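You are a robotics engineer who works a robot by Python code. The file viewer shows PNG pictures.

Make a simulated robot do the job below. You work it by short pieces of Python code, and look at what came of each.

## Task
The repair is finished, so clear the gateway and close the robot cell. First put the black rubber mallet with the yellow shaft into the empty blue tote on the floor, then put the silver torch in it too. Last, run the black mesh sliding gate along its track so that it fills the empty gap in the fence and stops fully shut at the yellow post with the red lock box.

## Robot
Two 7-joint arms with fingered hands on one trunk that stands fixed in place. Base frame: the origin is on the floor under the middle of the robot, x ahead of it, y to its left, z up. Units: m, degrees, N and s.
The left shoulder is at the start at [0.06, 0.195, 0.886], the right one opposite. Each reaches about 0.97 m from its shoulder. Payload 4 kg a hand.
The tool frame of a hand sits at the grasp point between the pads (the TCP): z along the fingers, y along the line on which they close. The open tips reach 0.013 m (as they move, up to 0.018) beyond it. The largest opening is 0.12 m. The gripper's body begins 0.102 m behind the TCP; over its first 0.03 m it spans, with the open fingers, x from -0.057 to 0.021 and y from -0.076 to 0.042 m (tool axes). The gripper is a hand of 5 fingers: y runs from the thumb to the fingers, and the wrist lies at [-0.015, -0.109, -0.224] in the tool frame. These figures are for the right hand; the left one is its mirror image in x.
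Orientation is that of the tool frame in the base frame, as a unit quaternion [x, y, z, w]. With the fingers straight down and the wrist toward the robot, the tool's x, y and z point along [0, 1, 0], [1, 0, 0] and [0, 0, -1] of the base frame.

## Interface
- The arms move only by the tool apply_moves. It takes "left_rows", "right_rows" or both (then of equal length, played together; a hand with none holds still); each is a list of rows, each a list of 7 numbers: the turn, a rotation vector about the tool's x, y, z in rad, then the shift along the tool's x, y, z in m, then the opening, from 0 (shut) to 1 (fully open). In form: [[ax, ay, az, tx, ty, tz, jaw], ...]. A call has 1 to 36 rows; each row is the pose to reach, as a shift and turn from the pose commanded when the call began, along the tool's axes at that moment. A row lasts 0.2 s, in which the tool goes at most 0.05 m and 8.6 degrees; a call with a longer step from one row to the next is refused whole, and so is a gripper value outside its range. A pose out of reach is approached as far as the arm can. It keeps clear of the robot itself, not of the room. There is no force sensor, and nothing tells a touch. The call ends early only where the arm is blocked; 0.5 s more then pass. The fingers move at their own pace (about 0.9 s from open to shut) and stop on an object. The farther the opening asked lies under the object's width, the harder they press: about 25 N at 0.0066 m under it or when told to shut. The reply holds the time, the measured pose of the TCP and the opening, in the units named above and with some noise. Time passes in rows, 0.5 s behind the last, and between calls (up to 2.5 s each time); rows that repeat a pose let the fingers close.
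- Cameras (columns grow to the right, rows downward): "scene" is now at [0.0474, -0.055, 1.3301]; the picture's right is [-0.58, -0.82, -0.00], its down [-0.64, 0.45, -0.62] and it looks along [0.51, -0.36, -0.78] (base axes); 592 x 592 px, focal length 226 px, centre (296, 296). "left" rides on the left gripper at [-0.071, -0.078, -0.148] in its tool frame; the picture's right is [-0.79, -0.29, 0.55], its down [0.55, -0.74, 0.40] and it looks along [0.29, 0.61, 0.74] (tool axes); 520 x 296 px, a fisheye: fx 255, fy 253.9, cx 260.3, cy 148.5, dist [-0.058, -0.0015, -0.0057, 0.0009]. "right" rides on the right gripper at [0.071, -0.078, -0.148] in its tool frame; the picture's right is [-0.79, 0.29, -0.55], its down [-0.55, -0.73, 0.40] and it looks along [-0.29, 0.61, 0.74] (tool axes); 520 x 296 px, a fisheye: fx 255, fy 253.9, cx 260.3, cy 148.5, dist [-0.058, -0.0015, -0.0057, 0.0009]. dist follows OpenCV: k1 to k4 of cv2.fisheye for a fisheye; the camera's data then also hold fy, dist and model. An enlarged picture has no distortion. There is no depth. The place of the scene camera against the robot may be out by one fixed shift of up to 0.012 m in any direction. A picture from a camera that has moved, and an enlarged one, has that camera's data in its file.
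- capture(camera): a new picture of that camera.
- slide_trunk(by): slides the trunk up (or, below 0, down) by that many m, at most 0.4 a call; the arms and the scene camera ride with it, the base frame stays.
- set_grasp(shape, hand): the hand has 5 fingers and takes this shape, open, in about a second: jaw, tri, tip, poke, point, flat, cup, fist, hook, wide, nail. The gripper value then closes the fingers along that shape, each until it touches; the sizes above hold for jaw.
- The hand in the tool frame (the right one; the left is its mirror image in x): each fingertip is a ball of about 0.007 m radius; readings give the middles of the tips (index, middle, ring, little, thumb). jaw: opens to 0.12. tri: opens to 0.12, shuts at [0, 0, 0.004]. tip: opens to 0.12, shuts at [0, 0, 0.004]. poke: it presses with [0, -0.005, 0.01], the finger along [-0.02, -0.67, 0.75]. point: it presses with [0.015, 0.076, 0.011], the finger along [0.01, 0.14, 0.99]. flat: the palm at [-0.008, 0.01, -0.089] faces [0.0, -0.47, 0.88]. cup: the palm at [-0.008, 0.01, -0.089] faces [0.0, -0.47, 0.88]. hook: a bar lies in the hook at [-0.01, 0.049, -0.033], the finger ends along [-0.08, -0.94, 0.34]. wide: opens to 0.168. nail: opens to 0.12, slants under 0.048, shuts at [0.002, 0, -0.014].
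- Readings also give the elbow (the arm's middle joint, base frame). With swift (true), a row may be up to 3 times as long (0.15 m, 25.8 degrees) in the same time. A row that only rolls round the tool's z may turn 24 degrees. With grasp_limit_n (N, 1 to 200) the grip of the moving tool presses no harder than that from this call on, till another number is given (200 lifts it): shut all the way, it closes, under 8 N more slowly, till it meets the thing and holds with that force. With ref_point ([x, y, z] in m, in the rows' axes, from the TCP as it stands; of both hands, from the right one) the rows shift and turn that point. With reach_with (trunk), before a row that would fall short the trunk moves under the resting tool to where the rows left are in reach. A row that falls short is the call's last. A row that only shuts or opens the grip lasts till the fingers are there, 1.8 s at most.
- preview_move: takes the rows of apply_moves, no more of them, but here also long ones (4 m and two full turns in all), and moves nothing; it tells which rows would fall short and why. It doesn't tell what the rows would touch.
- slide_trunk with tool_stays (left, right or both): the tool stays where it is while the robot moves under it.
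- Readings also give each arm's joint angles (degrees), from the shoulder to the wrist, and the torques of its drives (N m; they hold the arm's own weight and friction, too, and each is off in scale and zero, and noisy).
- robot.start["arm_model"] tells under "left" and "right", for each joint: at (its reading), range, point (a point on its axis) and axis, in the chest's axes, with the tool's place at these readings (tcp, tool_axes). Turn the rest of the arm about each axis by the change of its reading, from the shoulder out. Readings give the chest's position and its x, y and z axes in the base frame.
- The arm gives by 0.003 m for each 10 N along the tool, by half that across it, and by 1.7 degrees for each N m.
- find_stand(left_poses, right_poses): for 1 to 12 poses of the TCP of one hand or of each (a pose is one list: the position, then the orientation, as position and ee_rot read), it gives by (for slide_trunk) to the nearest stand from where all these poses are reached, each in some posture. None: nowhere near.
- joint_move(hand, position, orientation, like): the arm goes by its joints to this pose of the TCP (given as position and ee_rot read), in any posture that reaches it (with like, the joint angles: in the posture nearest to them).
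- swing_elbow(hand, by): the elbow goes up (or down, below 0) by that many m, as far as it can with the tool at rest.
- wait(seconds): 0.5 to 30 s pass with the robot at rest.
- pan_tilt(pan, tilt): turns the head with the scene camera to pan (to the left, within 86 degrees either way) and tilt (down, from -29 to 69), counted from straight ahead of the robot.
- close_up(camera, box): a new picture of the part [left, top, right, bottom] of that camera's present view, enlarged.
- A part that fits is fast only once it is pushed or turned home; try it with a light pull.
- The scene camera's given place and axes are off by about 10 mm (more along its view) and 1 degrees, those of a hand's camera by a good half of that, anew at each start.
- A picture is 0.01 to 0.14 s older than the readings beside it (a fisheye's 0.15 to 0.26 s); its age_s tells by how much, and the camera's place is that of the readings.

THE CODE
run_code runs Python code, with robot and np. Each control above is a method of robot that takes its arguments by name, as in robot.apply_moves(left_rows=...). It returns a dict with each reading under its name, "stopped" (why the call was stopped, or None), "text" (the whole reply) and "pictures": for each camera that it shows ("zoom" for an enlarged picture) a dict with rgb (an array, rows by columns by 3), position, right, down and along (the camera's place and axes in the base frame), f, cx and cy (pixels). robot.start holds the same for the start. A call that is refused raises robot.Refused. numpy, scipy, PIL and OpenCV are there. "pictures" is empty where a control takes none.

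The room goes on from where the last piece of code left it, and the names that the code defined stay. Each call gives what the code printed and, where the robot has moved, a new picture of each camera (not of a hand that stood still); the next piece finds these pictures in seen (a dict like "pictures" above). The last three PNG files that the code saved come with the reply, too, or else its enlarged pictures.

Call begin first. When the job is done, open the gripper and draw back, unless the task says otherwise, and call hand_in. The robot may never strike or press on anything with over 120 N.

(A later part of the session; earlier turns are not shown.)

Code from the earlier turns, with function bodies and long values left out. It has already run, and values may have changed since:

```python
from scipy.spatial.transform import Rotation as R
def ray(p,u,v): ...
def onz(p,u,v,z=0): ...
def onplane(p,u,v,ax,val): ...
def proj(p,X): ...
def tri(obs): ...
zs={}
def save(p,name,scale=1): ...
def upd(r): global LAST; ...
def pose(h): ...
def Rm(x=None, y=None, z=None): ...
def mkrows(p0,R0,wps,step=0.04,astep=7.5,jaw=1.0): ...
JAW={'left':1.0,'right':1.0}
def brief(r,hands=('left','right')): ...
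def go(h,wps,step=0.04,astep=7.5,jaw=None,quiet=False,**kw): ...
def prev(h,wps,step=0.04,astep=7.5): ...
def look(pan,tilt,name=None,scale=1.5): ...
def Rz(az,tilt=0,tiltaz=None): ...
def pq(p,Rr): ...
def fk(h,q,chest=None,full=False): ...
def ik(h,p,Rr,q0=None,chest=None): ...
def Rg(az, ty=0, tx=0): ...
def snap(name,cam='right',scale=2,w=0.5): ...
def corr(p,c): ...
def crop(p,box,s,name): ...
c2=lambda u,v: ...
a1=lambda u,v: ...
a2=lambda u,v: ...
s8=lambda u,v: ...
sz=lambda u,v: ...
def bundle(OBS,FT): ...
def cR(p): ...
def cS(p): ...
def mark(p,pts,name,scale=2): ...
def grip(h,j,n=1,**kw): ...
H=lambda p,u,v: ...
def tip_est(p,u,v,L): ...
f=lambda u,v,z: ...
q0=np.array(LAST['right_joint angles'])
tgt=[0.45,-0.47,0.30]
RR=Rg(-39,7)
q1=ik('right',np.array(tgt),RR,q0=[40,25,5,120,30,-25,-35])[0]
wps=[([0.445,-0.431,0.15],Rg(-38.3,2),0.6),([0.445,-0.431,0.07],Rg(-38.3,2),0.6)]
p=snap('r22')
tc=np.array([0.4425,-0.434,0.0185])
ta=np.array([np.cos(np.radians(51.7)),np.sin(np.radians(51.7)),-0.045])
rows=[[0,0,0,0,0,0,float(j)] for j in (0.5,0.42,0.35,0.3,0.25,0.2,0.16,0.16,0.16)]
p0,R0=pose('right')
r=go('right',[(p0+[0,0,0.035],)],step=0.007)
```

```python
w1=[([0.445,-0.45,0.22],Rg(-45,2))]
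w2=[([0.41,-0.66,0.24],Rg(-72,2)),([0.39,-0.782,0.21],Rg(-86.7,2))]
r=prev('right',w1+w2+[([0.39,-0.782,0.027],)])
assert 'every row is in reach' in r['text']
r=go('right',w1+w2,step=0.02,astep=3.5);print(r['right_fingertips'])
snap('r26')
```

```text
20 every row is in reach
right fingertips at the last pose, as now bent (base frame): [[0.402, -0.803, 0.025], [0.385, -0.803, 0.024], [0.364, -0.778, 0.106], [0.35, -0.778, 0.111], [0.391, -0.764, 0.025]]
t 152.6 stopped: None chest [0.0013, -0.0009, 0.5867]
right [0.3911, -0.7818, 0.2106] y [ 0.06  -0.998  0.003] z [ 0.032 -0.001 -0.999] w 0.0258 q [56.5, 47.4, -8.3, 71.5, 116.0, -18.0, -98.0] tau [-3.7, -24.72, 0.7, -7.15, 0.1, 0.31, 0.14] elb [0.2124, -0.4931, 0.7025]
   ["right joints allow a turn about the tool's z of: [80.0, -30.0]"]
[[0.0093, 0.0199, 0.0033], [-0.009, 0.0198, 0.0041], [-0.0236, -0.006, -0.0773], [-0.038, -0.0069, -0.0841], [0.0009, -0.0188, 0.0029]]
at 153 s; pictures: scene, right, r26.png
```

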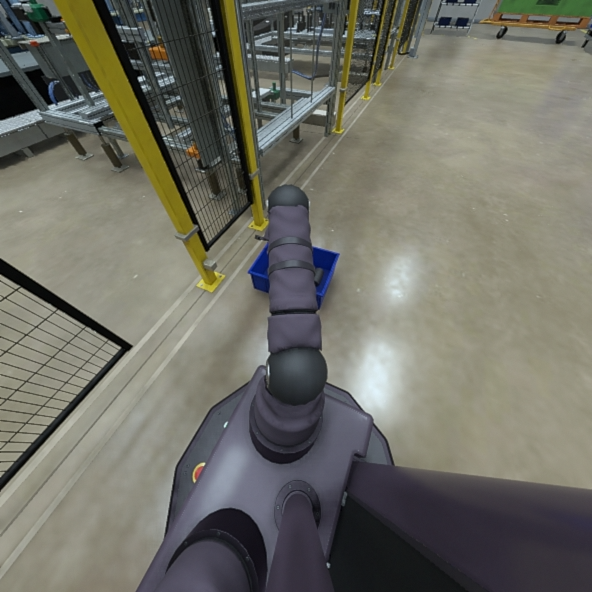

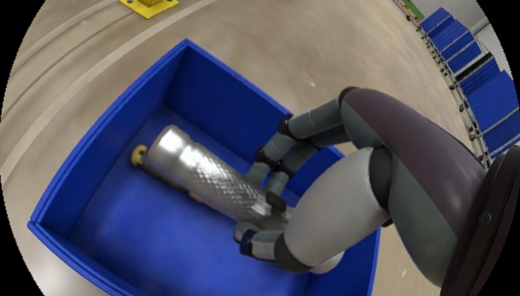

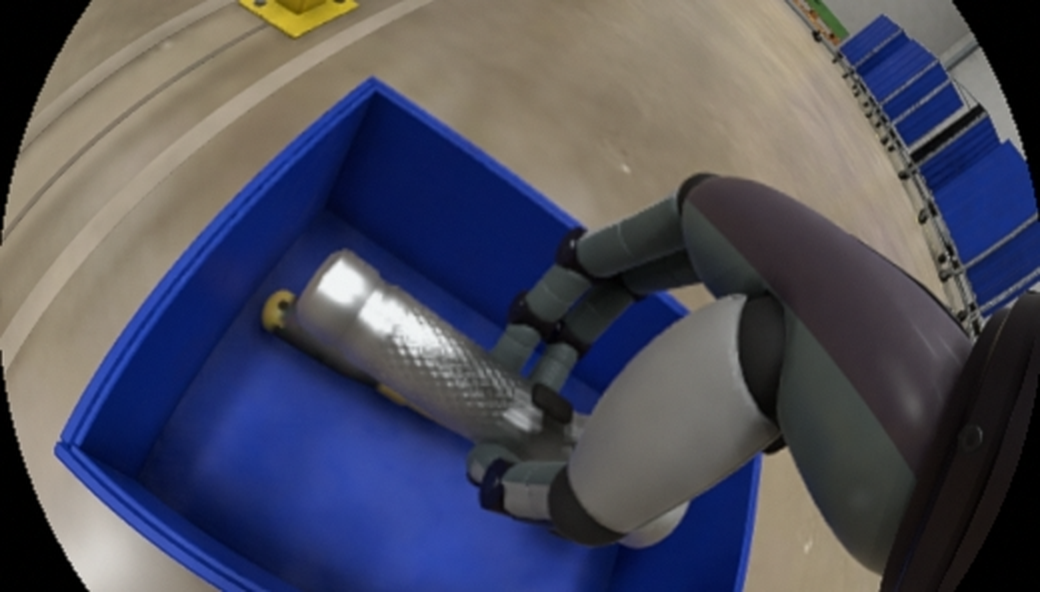

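```python
wps=[([0.385,-0.782,0.07],Rg(-86.7,2))]
r=go('right',wps,step=0.015);print(r['right_fingertips'])
snap('r27')
r=go('right',[([0.385,-0.782,0.0285],Rg(-86.7,2))],step=0.006);print(r['right_fingertips'])
snap('r28')
zs['g7']=robot.close_up(camera='scene',box=[210,200,370,360])['pictures']['zoom'];save(zs['g7'],'g7.png',1.3)
```

```text
t 155.6 stopped: None chest [0.0001, -0.0001, 0.5819]
right [0.3847, -0.7833, 0.0704] y [ 0.06  -0.998  0.003] z [ 0.032 -0.001 -0.999] w 0.0259 q [56.5, 67.0, -13.8, 56.2, 113.5, -13.2, -89.4] tau [-4.28, -25.94, -0.55, -6.41, -0.01, 0.2, 0.17] elb [0.2422, -0.4984, 0.5819]
   ["right joints allow a turn about the tool's z of: [50.0, -20.0]"]
[[0.0093, 0.0199, 0.0033], [-0.009, 0.0198, 0.0041], [-0.0236, -0.006, -0.0773], [-0.038, -0.0069, -0.0841], [0.0, -0.0185, 0.0035]]
t 158.7 stopped: None chest [0.0001, -0.0001, 0.5819]
right [0.3854, -0.7815, 0.0308] y [ 0.054 -0.999 -0.005] z [ 0.038  0.007 -0.999] w 0.026 q [59.2, 73.8, -11.2, 48.5, 114.6, -14.2, -91.8] tau [-3.43, -26.78, 0.26, -7.06, 0.04, 0.15, 0.05] elb [0.2314, -0.5028, 0.5348]
   ["right joints allow a turn about the tool's z of: [40.0, -20.0]"]
[[0.0093, 0.0199, 0.0033], [-0.0092, 0.0201, 0.0029], [-0.0236, -0.006, -0.0773], [-0.038, -0.0069, -0.0841], [0.0, -0.0185, 0.0035]]
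at 159 s; pictures: scene, right, r27.png, r28.png, g7.png
```

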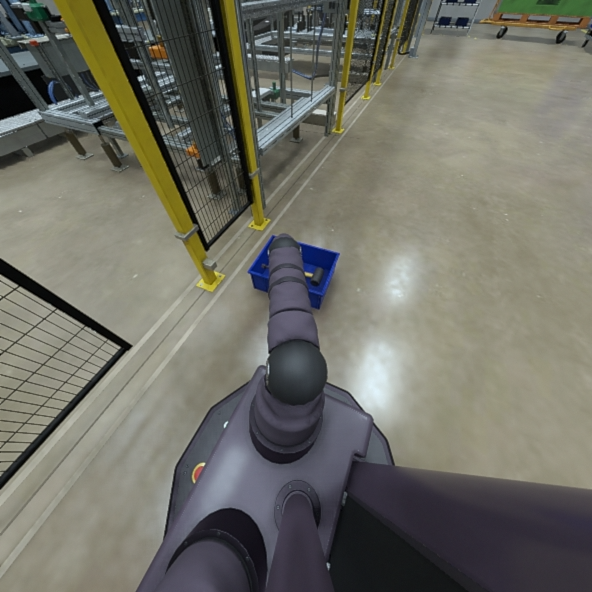

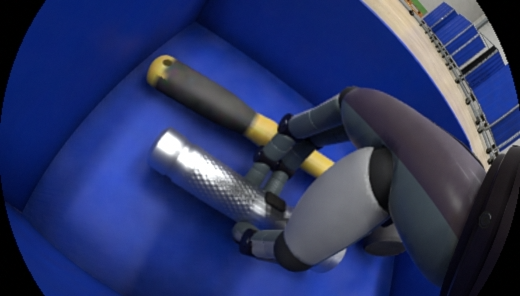

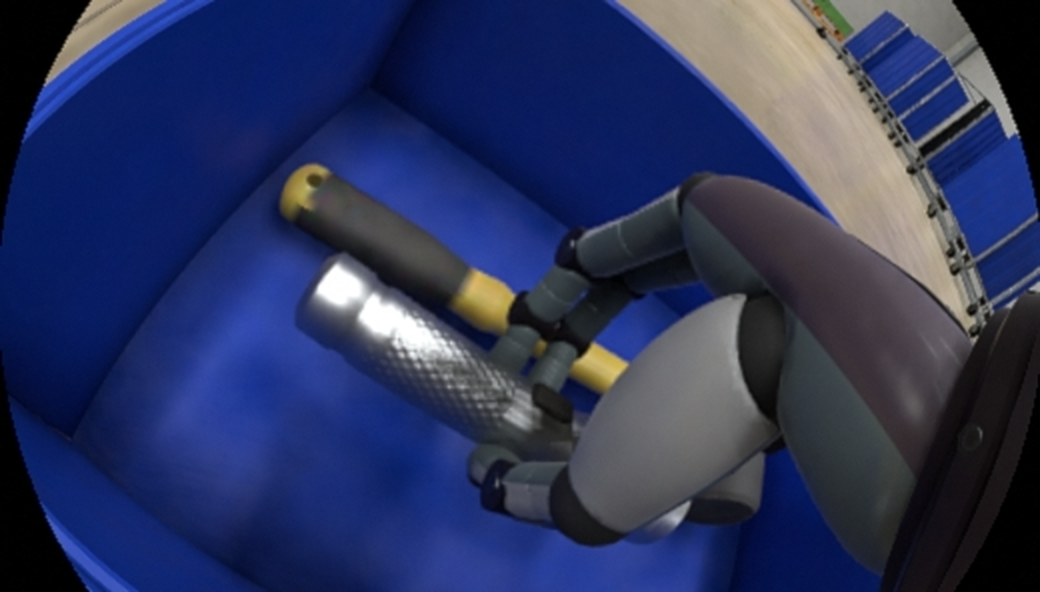

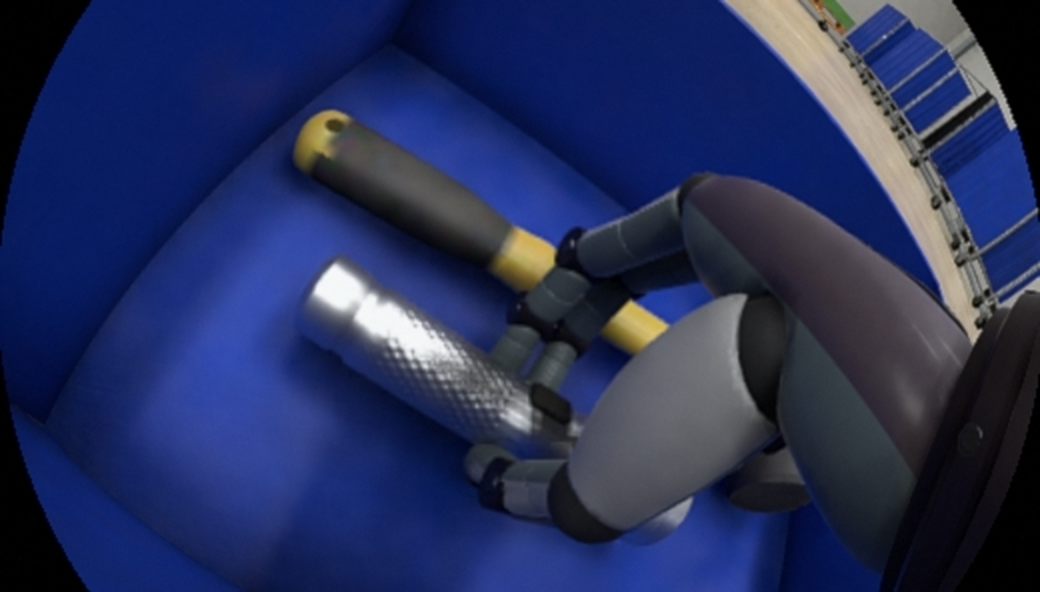

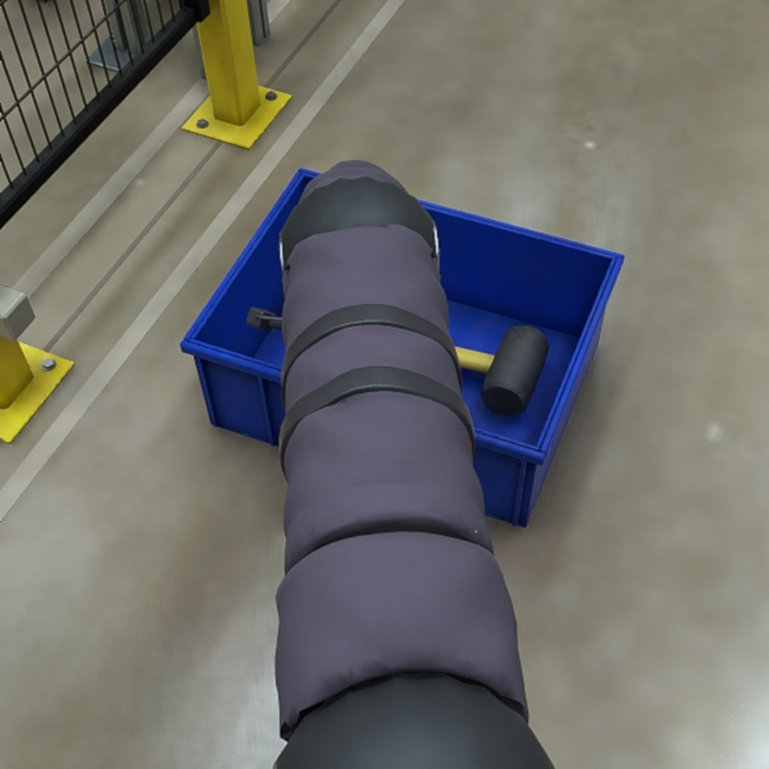

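```python
r=go('right',[([0.385,-0.782,0.0275],Rg(-86.7,2))],step=0.006)
rows=[[0,0,0,0,0,0,float(j)] for j in (0.2,0.24,0.28,0.32,0.37,0.42,0.42)]
r=upd(robot.apply_moves(right_rows=rows));JAW['right']=0.42;brief(r,('right',));print(r['right_fingertips'])
snap('r29')
wps=[([0.385,-0.784,0.09],Rg(-86.7,2)),([0.38,-0.78,0.26],),([0.30,-0.72,0.33],Rg(-87,0))]
r=prev('right',wps)
assert 'every row is in reach' in r['text']
r=go('right',wps,step=0.025)
snap('t4')
```

```text
t 160.0 stopped: None chest [0.0001, -0.0, 0.5819]
right [0.3853, -0.7824, 0.0275] y [ 0.064 -0.998  0.001] z [ 0.04   0.001 -0.999] w 0.0244 q [58.7, 74.3, -12.3, 48.3, 113.6, -13.3, -90.2] tau [-3.99, -25.92, -0.25, -5.64, -0.01, 0.23, 0.16] elb [0.2308, -0.4981, 0.5347]
   ["right joints allow a turn about the tool's z of: [40.0, -20.0]"]
t 162.4 stopped: None chest [-0.0, -0.0, 0.5819]
right [0.3853, -0.7824, 0.0271] y [ 0.064 -0.998  0.003] z [ 0.042 -0.001 -0.999] w 0.0496 q [58.8, 74.3, -12.2, 48.2, 113.7, -13.3, -90.3] tau [-3.93, -25.25, 0.51, -6.02, 0.1, 0.17, 0.07] elb [0.235, -0.4988, 0.5362]
   ["right joints allow a turn about the tool's z of: [40.0, -20.0]"]
[[0.0086, 0.0318, 0.0051], [-0.0093, 0.0319, 0.0052], [-0.0239, -0.0101, -0.0657], [-0.0384, -0.0099, -0.0732], [0.0, -0.0335, 0.0037]]
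11 every row is in reach
right fingertips at the last pose, as now bent (base frame): [[0.312, -0.751, 0.324], [0.294, -0.752, 0.324], [0.277, -0.71, 0.395], [0.263, -0.711, 0.402], [0.3, -0.686, 0.325]]
t 166.4 stopped: None chest [0.0004, -0.0003, 0.5856]
right [0.3011, -0.7209, 0.3297] y [ 0.046 -0.999  0.004] z [-0.004 -0.004 -1.   ] w 0.0498 q [54.0, 21.9, -11.6, 98.7, 108.6, -18.0, -93.8] tau [-1.92, -20.1, 1.17, -6.36, 0.03, 0.16, 0.14] elb [0.1511, -0.4299, 0.8295]
   ["right joints allow a turn about the tool's z of: [330.0, -20.0]"]
at 167 s; pictures: scene, right, r29.png, t4.png
```

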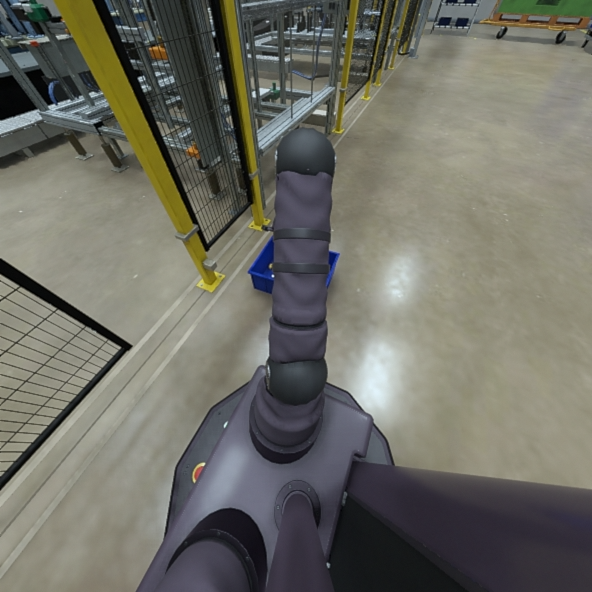

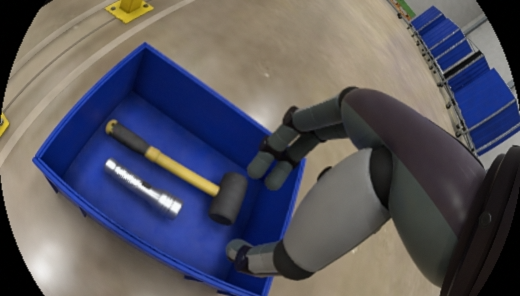

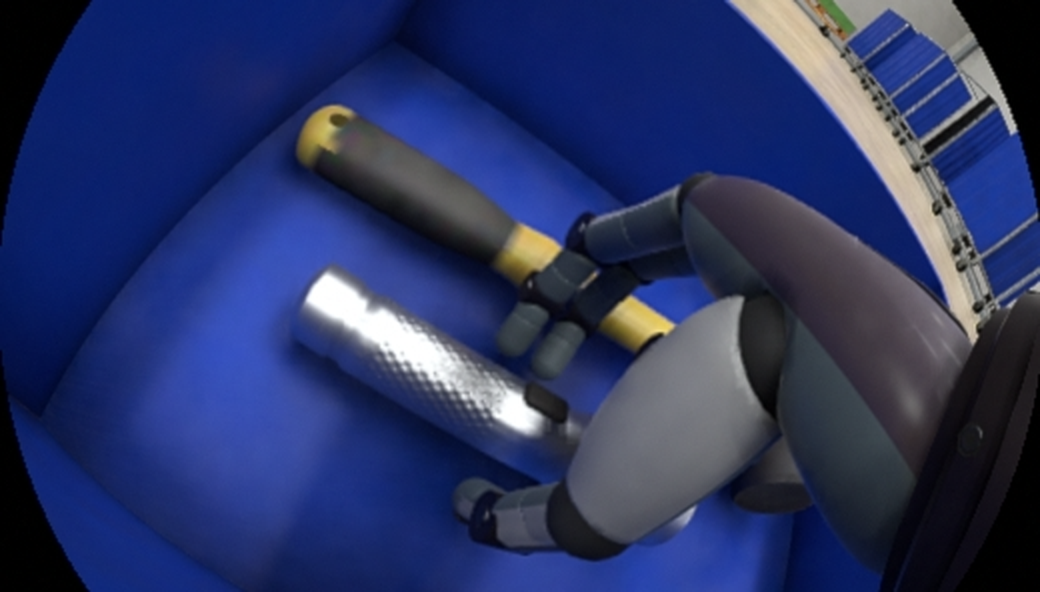

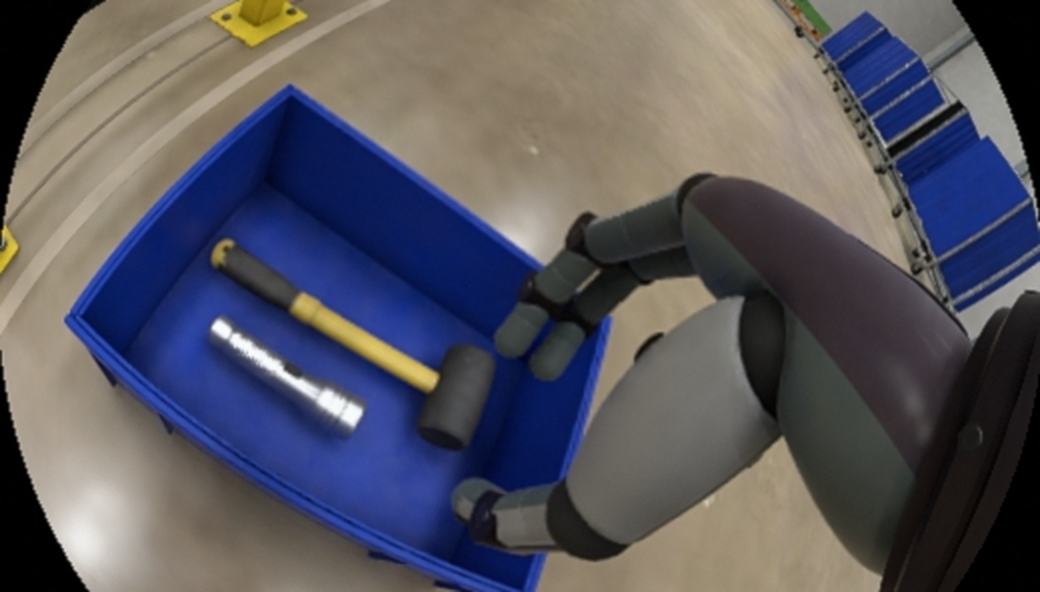

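```python
r=upd(robot.set_grasp(shape='jaw',hand='right'));JAW['right']=1.0
r=upd(robot.slide_trunk(by=0.31));brief(r)
def Rh(yaw=0,pitch=0):
    return R.from_euler('z',yaw,degrees=True)*R.from_euler('y',pitch,degrees=True)*Rm(y=[0,-1,0],z=[1,0,0])
for cz in (0.89,1.05):
  for yaw in (0,15):
    q=[20,10,0,110,60,0,0];print(cz,yaw)
    for pp in ([0.52,-0.1,1.04],[0.66,-0.1,1.04],[0.66,-0.25,1.04],[0.66,-0.42,1.04],[0.66,-0.58,1.04]):
        q,e,a=ik('right',np.array(pp),Rh(yaw),q0=q,chest=[0,0,cz]);print('  ',q,e,a,fk('right',q,[0,0,cz],True)[2][3].round(2))
look(-20,22,'h9')
```

```text
t 172.1 stopped: None chest [0.0002, -0.0006, 0.8957]
left [0.398, 0.2514, 1.1582] y [ 1.     0.    -0.003] z [-0.003  0.003 -1.   ] w 0.1197 q [-47.2, -21.7, -7.5, 101.1, -39.8, 81.6, 32.2] tau [-1.1, 1.73, 4.12, -6.81, -1.17, -0.78, 0.02] elb [0.0005, 0.3814, 1.1907]
right [0.3018, -0.7206, 0.6402] y [ 0.046 -0.999  0.002] z [-0.004 -0.002 -1.   ] w 0.1194 q [53.6, 22.1, -12.2, 98.6, 109.2, -17.9, -94.3] tau [-2.51, -19.25, 0.58, -5.83, -0.14, 0.19, 0.11] elb [0.1514, -0.4328, 1.1414]
0.89 0
   [-25.7  13.5  23.7 125.   73.9 -98.6  30.3] 0.0 0.0 [ 0.16 -0.25  1.23]
   [-20.4  26.4  18.1 104.4  63.4 -88.8  24.3] 0.0 0.0 [ 0.23 -0.22  1.2 ]
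   [ -9.4  13.   10.9 114.2  56.6 -72.5  28.9] 0.0 0.0 [ 0.17 -0.28  1.21]
   [  3.2   6.2   0.7 113.4  42.2 -52.1  37.1] 0.0 0.0 [ 0.13 -0.32  1.21]
   [ 16.8  10.   -5.5 102.   22.5 -36.   53.5] 0.0 0.0 [ 0.15 -0.34  1.2 ]
0.89 15
   [-14.2   2.7  30.9 134.2  66.3 -80.2  31.2] 0.0 0.0 [ 0.1  -0.28  1.23]
   [ -9.6  18.5  25.  113.9  54.6 -73.4  27.3] 0.0 0.0 [ 0.2  -0.27  1.21]
   [  1.9   6.3  16.1 120.4  43.2 -55.4  36.1] 0.0 0.0 [ 0.13 -0.3   1.22]
   [ 15.1   3.3   5.7 116.8  18.1 -39.   55.3] 0.0 0.0 [ 0.12 -0.32  1.22]
   [ 31.6  10.4   2.4 104.2 -15.5 -32.9  85.1] 0.0 0.0 [ 0.14 -0.36  1.19]
1.05 0
   [ -33.    37.4    8.5  130.    71.4 -103.    59.6] 0.0 0.0 [ 0.26 -0.15  1.34]
   [-27.1  43.6   3.1 108.7  61.3 -90.9  47.9] 0.0 0.0 [ 0.3  -0.15  1.31]
   [-16.8  33.1  -4.7 119.6  48.3 -81.5  55.1] 0.0 0.0 [ 0.27 -0.23  1.33]
   [ -3.1  26.9 -14.1 119.9  28.6 -68.8  63.9] 0.0 0.0 [ 0.25 -0.29  1.33]
   [ 11.6  28.7 -19.6 108.5   9.6 -56.9  76.4] 0.0 0.0 [ 0.25 -0.34  1.31]
1.05 15
   [-20.8  31.6  17.5 141.1  54.1 -99.9  59.1] 0.0 0.0 [ 0.26 -0.21  1.34]
   [-15.5  37.3  11.8 119.7  43.7 -85.3  49.9] 0.0 0.0 [ 0.29 -0.21  1.32]
   [ -3.5  27.1   3.2 127.5  27.7 -75.3  58.4] 0.0 0.0 [ 0.25 -0.28  1.33]
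   [ 11.6  22.8  -6.2 123.7   4.2 -63.6  71.4] 0.0 0.0 [ 0.23 -0.34  1.33]
   [ 26.   27.2 -11.4 108.6 -17.7 -55.6  88.9] 0.0 0.0 [ 0.23 -0.38  1.3 ]
at 174 s; pictures: scene, right, left, h9.png
```

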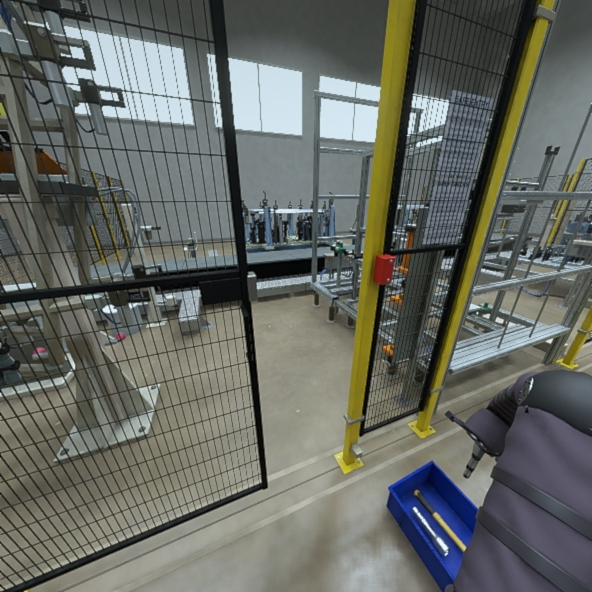

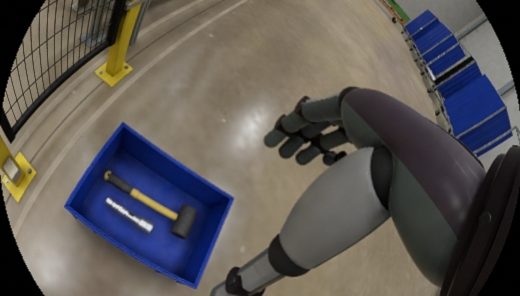

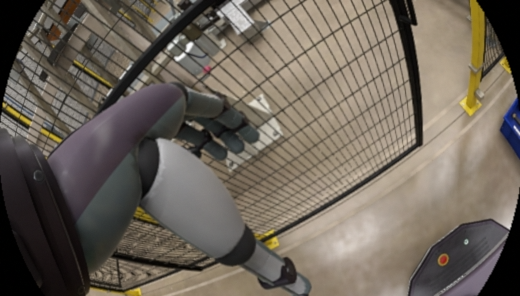

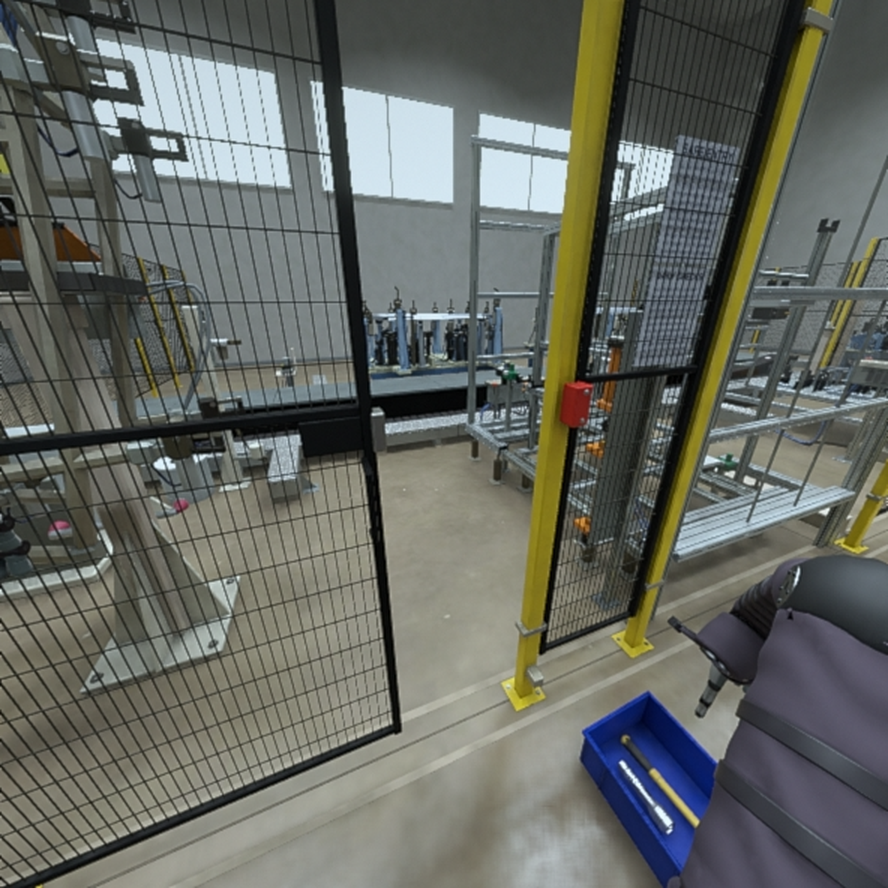

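```python
wps=[([0.38,-0.62,0.85],Rg(-60,25)),([0.46,-0.40,1.02],Rh(0,15)),([0.52,-0.25,1.04],Rh(10,0))]
r=prev('right',wps+[([0.55,-0.1,1.04],),([0.65,-0.1,1.04],),([0.65,-0.58,1.04],)],step=0.06,astep=10)
q=LAST['right_joint angles']
for w in wps:
    q,e,a=ik('right',np.array(w[0]),w[1],q0=q);print(q,e,a)
```

```text
27 every row is in reach
right fingertips at the last pose, as now bent (base frame): [[0.665, -0.645, 1.045], [0.665, -0.645, 1.028], [0.661, -0.647, 1.012], [0.644, -0.651, 0.996], [0.638, -0.514, 1.04]]
[ -35.4  -36.   -76.2  105.8  128.6  -30.7 -143.2] 0.0 0.0
[ 60.1 -40.3  19.  146.7 164.   20.5 -87.5] 0.0 0.0
[ 80.1 -65.7  52.4 147.  158.1  30.9 -38.1] 0.0 0.0
at 174 s; pictures: scene
```

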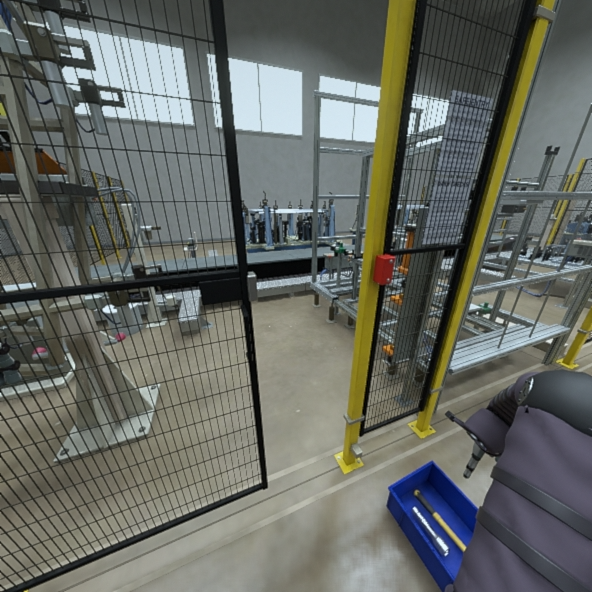

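```python
q0=np.array(LAST['right_joint angles']);tgt=[0.52,-0.33,1.04];RR=Rh(0)
q1=ik('right',np.array(tgt),RR,q0=[0,0,10,135,55,-65,35])[0];print(q1)
path=np.array([fk('right',q0+(q1-q0)*s)[0] for s in np.linspace(0,1,9)]);print(path.round(2))
if path[:,0].max()<0.6:
    r=upd(robot.joint_move(hand='right',position=tgt,orientation=[float(x) for x in RR.as_quat()],like=[float(x) for x in q1]));brief(r,('right',))
```

```text
[ -1.2 -12.6  11.3 139.2  53.9 -64.9  34.4]
[[ 0.3  -0.72  0.64]
 [ 0.36 -0.67  0.67]
 [ 0.4  -0.62  0.7 ]
 [ 0.44 -0.58  0.74]
 [ 0.47 -0.54  0.79]
 [ 0.5  -0.49  0.84]
 [ 0.52 -0.44  0.9 ]
 [ 0.53 -0.39  0.97]
 [ 0.52 -0.33  1.04]]
t 177.5 stopped: None chest [-0.0001, 0.0002, 0.8963]
right [0.5205, -0.3299, 1.0403] y [-0.001 -1.    -0.001] z [ 1.    -0.001 -0.003] w 0.1195 q [0.3, -13.0, 13.0, 139.2, 54.3, -64.6, 34.1] tau [-1.58, -4.99, 3.54, -7.05, -1.31, -0.87, 0.06] elb [0.0163, -0.3048, 1.2316]
at 178 s; pictures: scene, right
```

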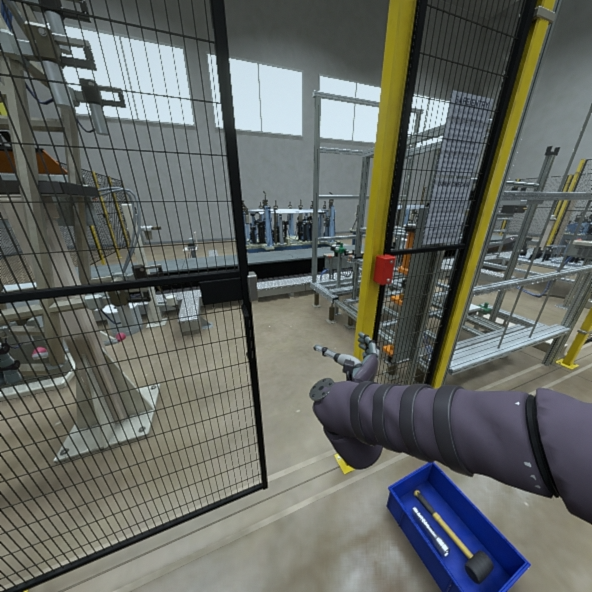

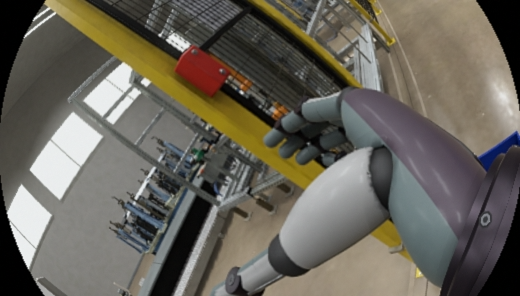

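```python
snap('b1')
zs['red1']=robot.close_up(camera='right',box=[155,20,255,120])['pictures']['zoom'];save(zs['red1'],'red1.png')
zs['red2']=robot.close_up(camera='scene',box=[350,235,420,305])['pictures']['zoom']
wps=[([0.56,-0.2,1.04],Rh(8)),([0.57,-0.09,1.04],Rh(15))]
r=prev('right',wps)
assert 'every row is in reach' in r['text']
r=go('right',wps,step=0.03)
snap('b2')
wl=[([0.50,0.24,1.08],Rg(-60,0,25))]
r=prev('left',wl)
```

```text
7 every row is in reach
right fingertips at the last pose, as now bent (base frame): [[0.59, -0.154, 1.046], [0.591, -0.154, 1.029], [0.587, -0.156, 1.013], [0.57, -0.162, 0.997], [0.553, -0.025, 1.039]]
t 180.4 stopped: None chest [0.0002, 0.0005, 0.8963]
right [0.5691, -0.0906, 1.0397] y [ 0.258 -0.966  0.003] z [0.966 0.258 0.002] w 0.1195 q [-14.4, 10.1, 27.7, 127.7, 61.4, -80.4, 31.2] tau [-3.37, -9.52, 3.81, -7.1, -1.3, -0.74, 0.02] elb [0.1473, -0.2746, 1.229]
   ["right joints allow a turn about the tool's z of: [100.0, -300.0]"]
9 every row is in reach
left fingertips at the last pose, as now bent (base frame): [[0.526, 0.182, 1.104], [0.541, 0.19, 1.104], [0.555, 0.2, 1.109], [0.564, 0.213, 1.126], [0.47, 0.291, 1.05]]
at 181 s; pictures: scene, right, b1.png, red1.png, b2.png
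```

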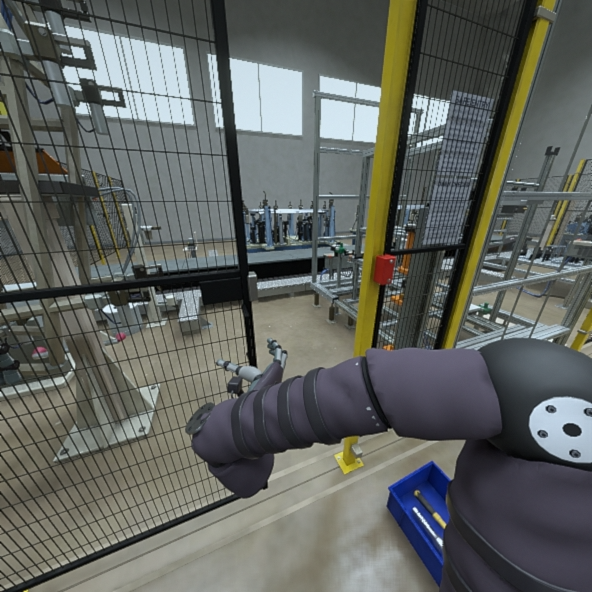

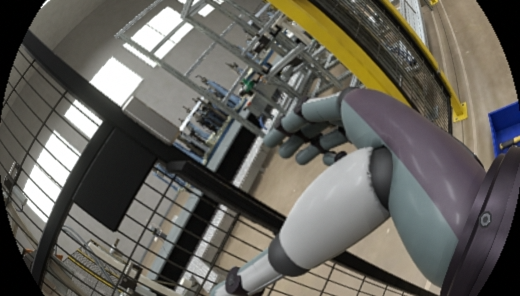

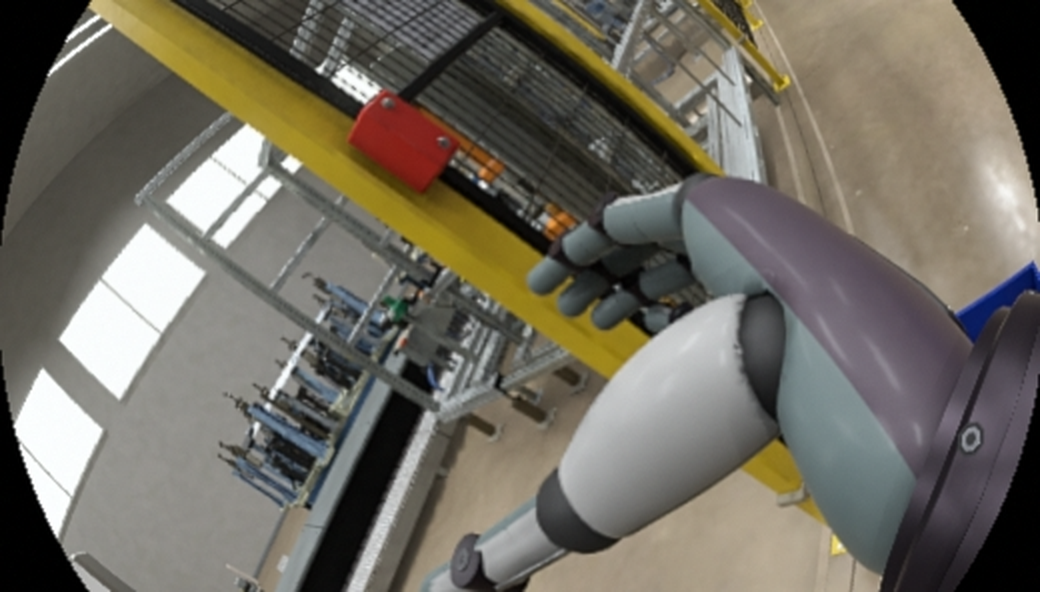

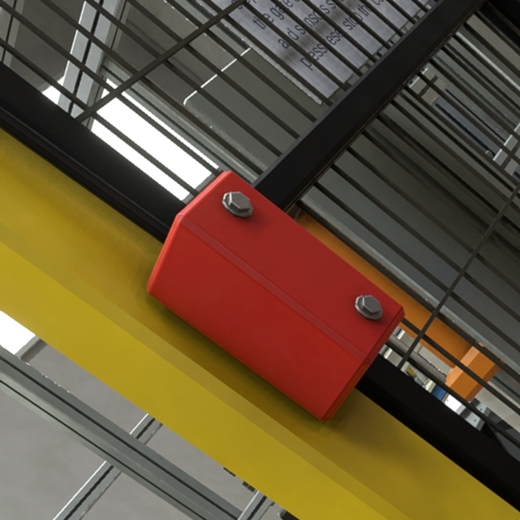

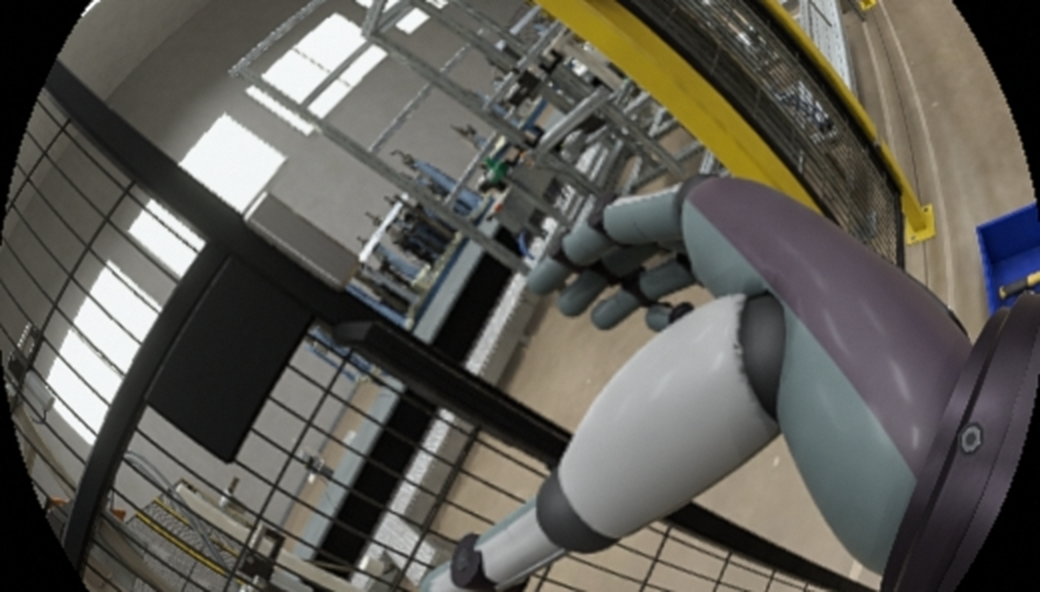

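```python
wl=[([0.53,0.24,1.02],Rg(-85,0,25))]
r=prev('left',wl)
assert 'every row is in reach' in r['text']
r=go('left',wl,step=0.03)
p=snap('l1',cam='left')
c=proj(p,[0.66,-0.1,1.05]);print(c)
box=[int(np.clip(c[0]-75,0,370)),int(np.clip(c[1]-75,0,146))];box+=[box[0]+150,box[1]+150]
zs['hl']=robot.close_up(camera='left',box=box)['pictures']['zoom']
zs['hr']=robot.close_up(camera='right',box=[110,90,300,280])['pictures']['zoom']
def bright(p,name,g=0.5,scale=1.5):
    im=(255*(p['rgb']/255.)**g).astype(np.uint8);save({'rgb':im},name,scale)
bright(zs['hl'],'hl.png');bright(zs['hr'],'hr.png')
```

```text
12 every row is in reach
left fingertips at the last pose, as now bent (base frame): [[0.529, 0.176, 1.044], [0.546, 0.177, 1.044], [0.563, 0.18, 1.05], [0.577, 0.188, 1.066], [0.525, 0.299, 0.991]]
t 184.7 stopped: None chest [0.001, 0.0009, 0.8973]
left [0.5308, 0.238, 1.0213] y [ 0.077 -0.904  0.42 ] z [ 0.04  -0.418 -0.907] w 0.1197 q [-112.6, -47.2, -72.5, 82.6, -14.1, 81.6, -54.3] tau [-4.54, 19.54, 9.44, -1.99, 0.71, -0.76, 0.01] elb [0.1883, 0.484, 1.054]
   ["left joints allow a turn about the tool's z of: [30.0, -210.0]"]
[207.9789 100.539 ]
at 185 s; pictures: scene, left, l1.png, hl.png, hr.png
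```

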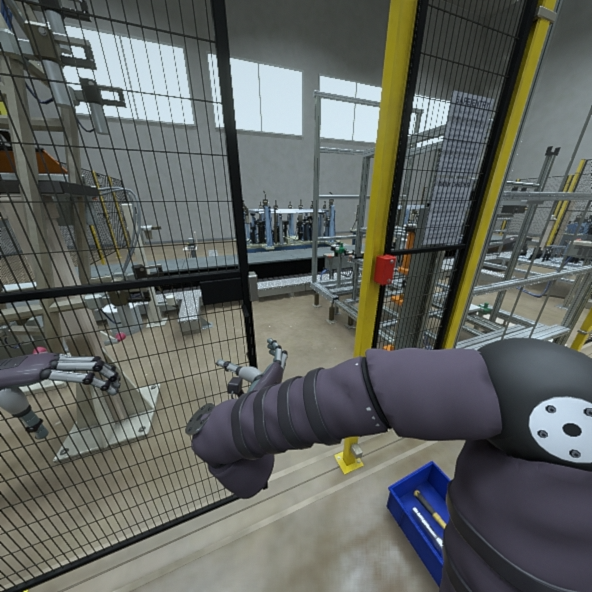

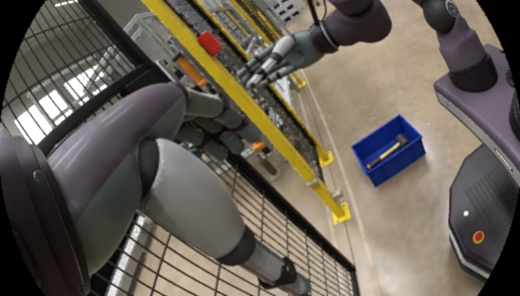

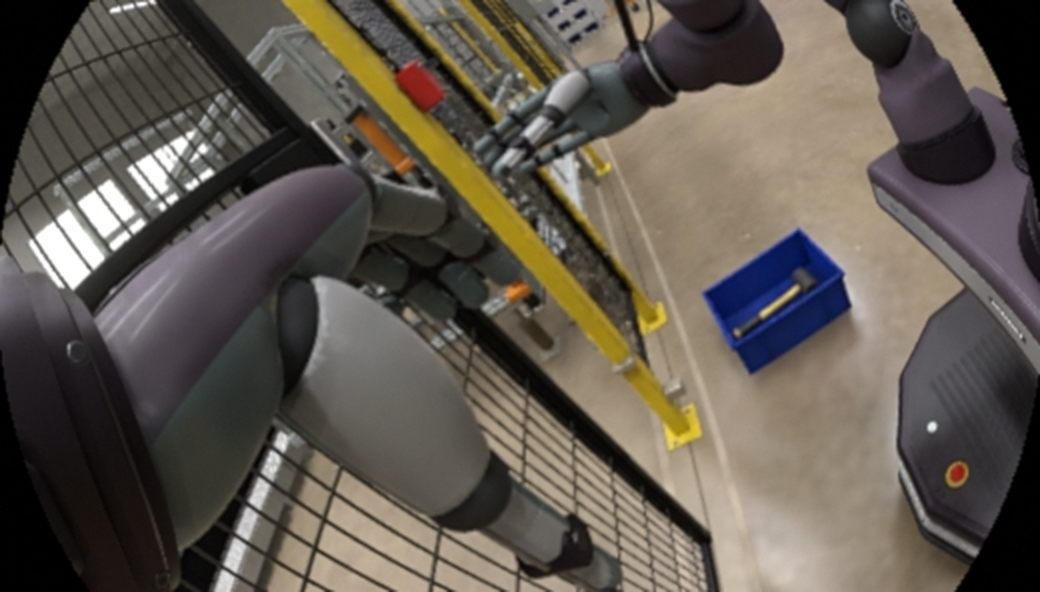

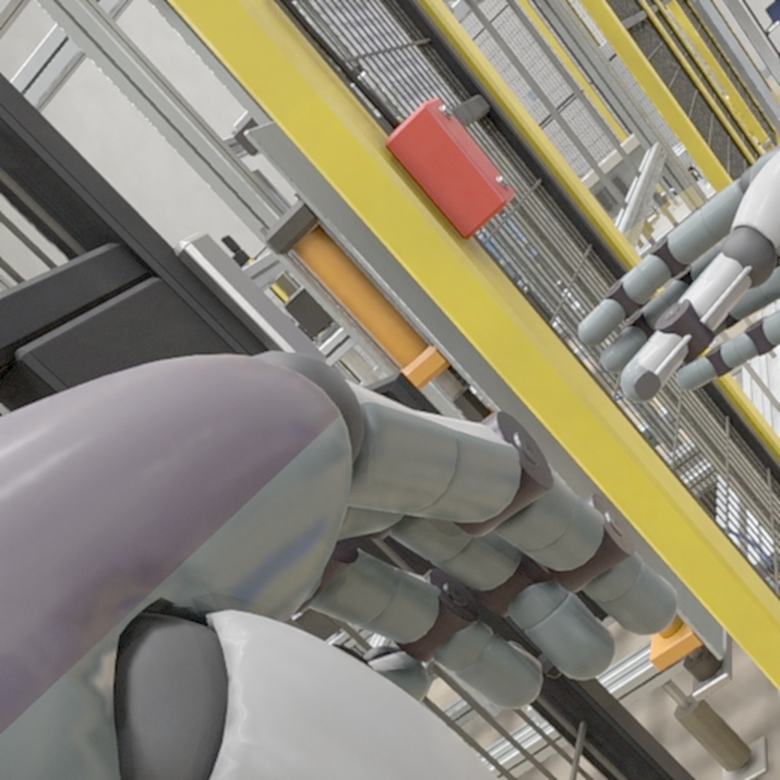

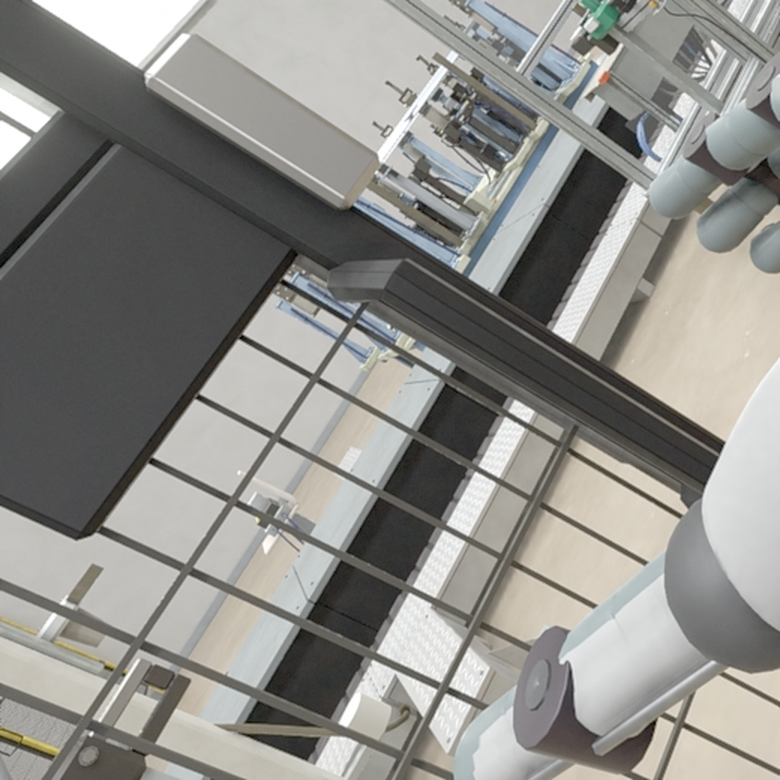

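```python
wl=[([0.54,0.26,1.02],Rg(-50,0,30))]
r=prev('left',wl)
assert 'every row is in reach' in r['text']
r=go('left',wl,step=0.03)
p=snap('l2',cam='left')
c=proj(p,[0.66,-0.1,1.05]);print(c)
box=[int(np.clip(c[0]-75,0,370)),int(np.clip(c[1]-75,0,146))];box+=[box[0]+150,box[1]+150]
zs['hl2']=robot.close_up(camera='left',box=box)['pictures']['zoom']
bright(zs['hl2'],'hl2.png')
wps=[([0.585,-0.03,1.0],Rh(5))]
r=prev('right',wps)
assert 'every row is in reach' in r['text']
r=go('right',wps,step=0.03)
p=snap('b3')
c=proj(p,[0.66,-0.1,1.07]);print(c)
box=[int(np.clip(c[0]-95,0,330)),int(np.clip(c[1]-95,0,106))];box+=[box[0]+190,box[1]+190]
zs['hr2']=robot.close_up(camera='right',box=box)['pictures']['zoom']
bright(zs['hr2'],'hr2.png')
```

```text
5 every row is in reach
left fingertips at the last pose, as now bent (base frame): [[0.574, 0.211, 1.048], [0.587, 0.222, 1.048], [0.599, 0.234, 1.053], [0.605, 0.25, 1.069], [0.503, 0.305, 0.984]]
t 186.6 stopped: None chest [0.0006, 0.0009, 0.8973]
left [0.5398, 0.2605, 1.0193] y [ 0.557 -0.663  0.5  ] z [ 0.322 -0.382 -0.866] w 0.1197 q [-81.2, -36.4, -60.5, 105.5, -11.1, 44.5, -41.8] tau [-2.65, 12.95, 9.16, -5.25, -0.04, -0.96, 0.01] elb [0.0606, 0.4811, 1.1065]
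   ["left joints allow a turn about the tool's z of: [100.0, -210.0]"]
[312.6692  38.0275]
2 every row is in reach
right fingertips at the last pose, as now bent (base frame): [[0.594, -0.096, 1.006], [0.594, -0.096, 0.989], [0.591, -0.098, 0.973], [0.573, -0.1, 0.957], [0.579, 0.037, 1.0]]
t 189.0 stopped: None chest [0.0009, 0.0012, 0.8973]
right [0.584, -0.0302, 0.9996] y [ 0.086 -0.996  0.004] z [ 0.996  0.086 -0.003] w 0.1195 q [-22.3, 29.8, 27.7, 115.1, 65.0, -100.3, 32.0] tau [-4.24, -14.29, 4.82, -5.71, -1.01, -0.64, -0.1] elb [0.2433, -0.2062, 1.1998]
   ["right joints allow a turn about the tool's z of: [120.0, -200.0]"]
[189.6341 125.0519]
at 189 s; pictures: scene, right, left, hl2.png, b3.png, hr2.png
```

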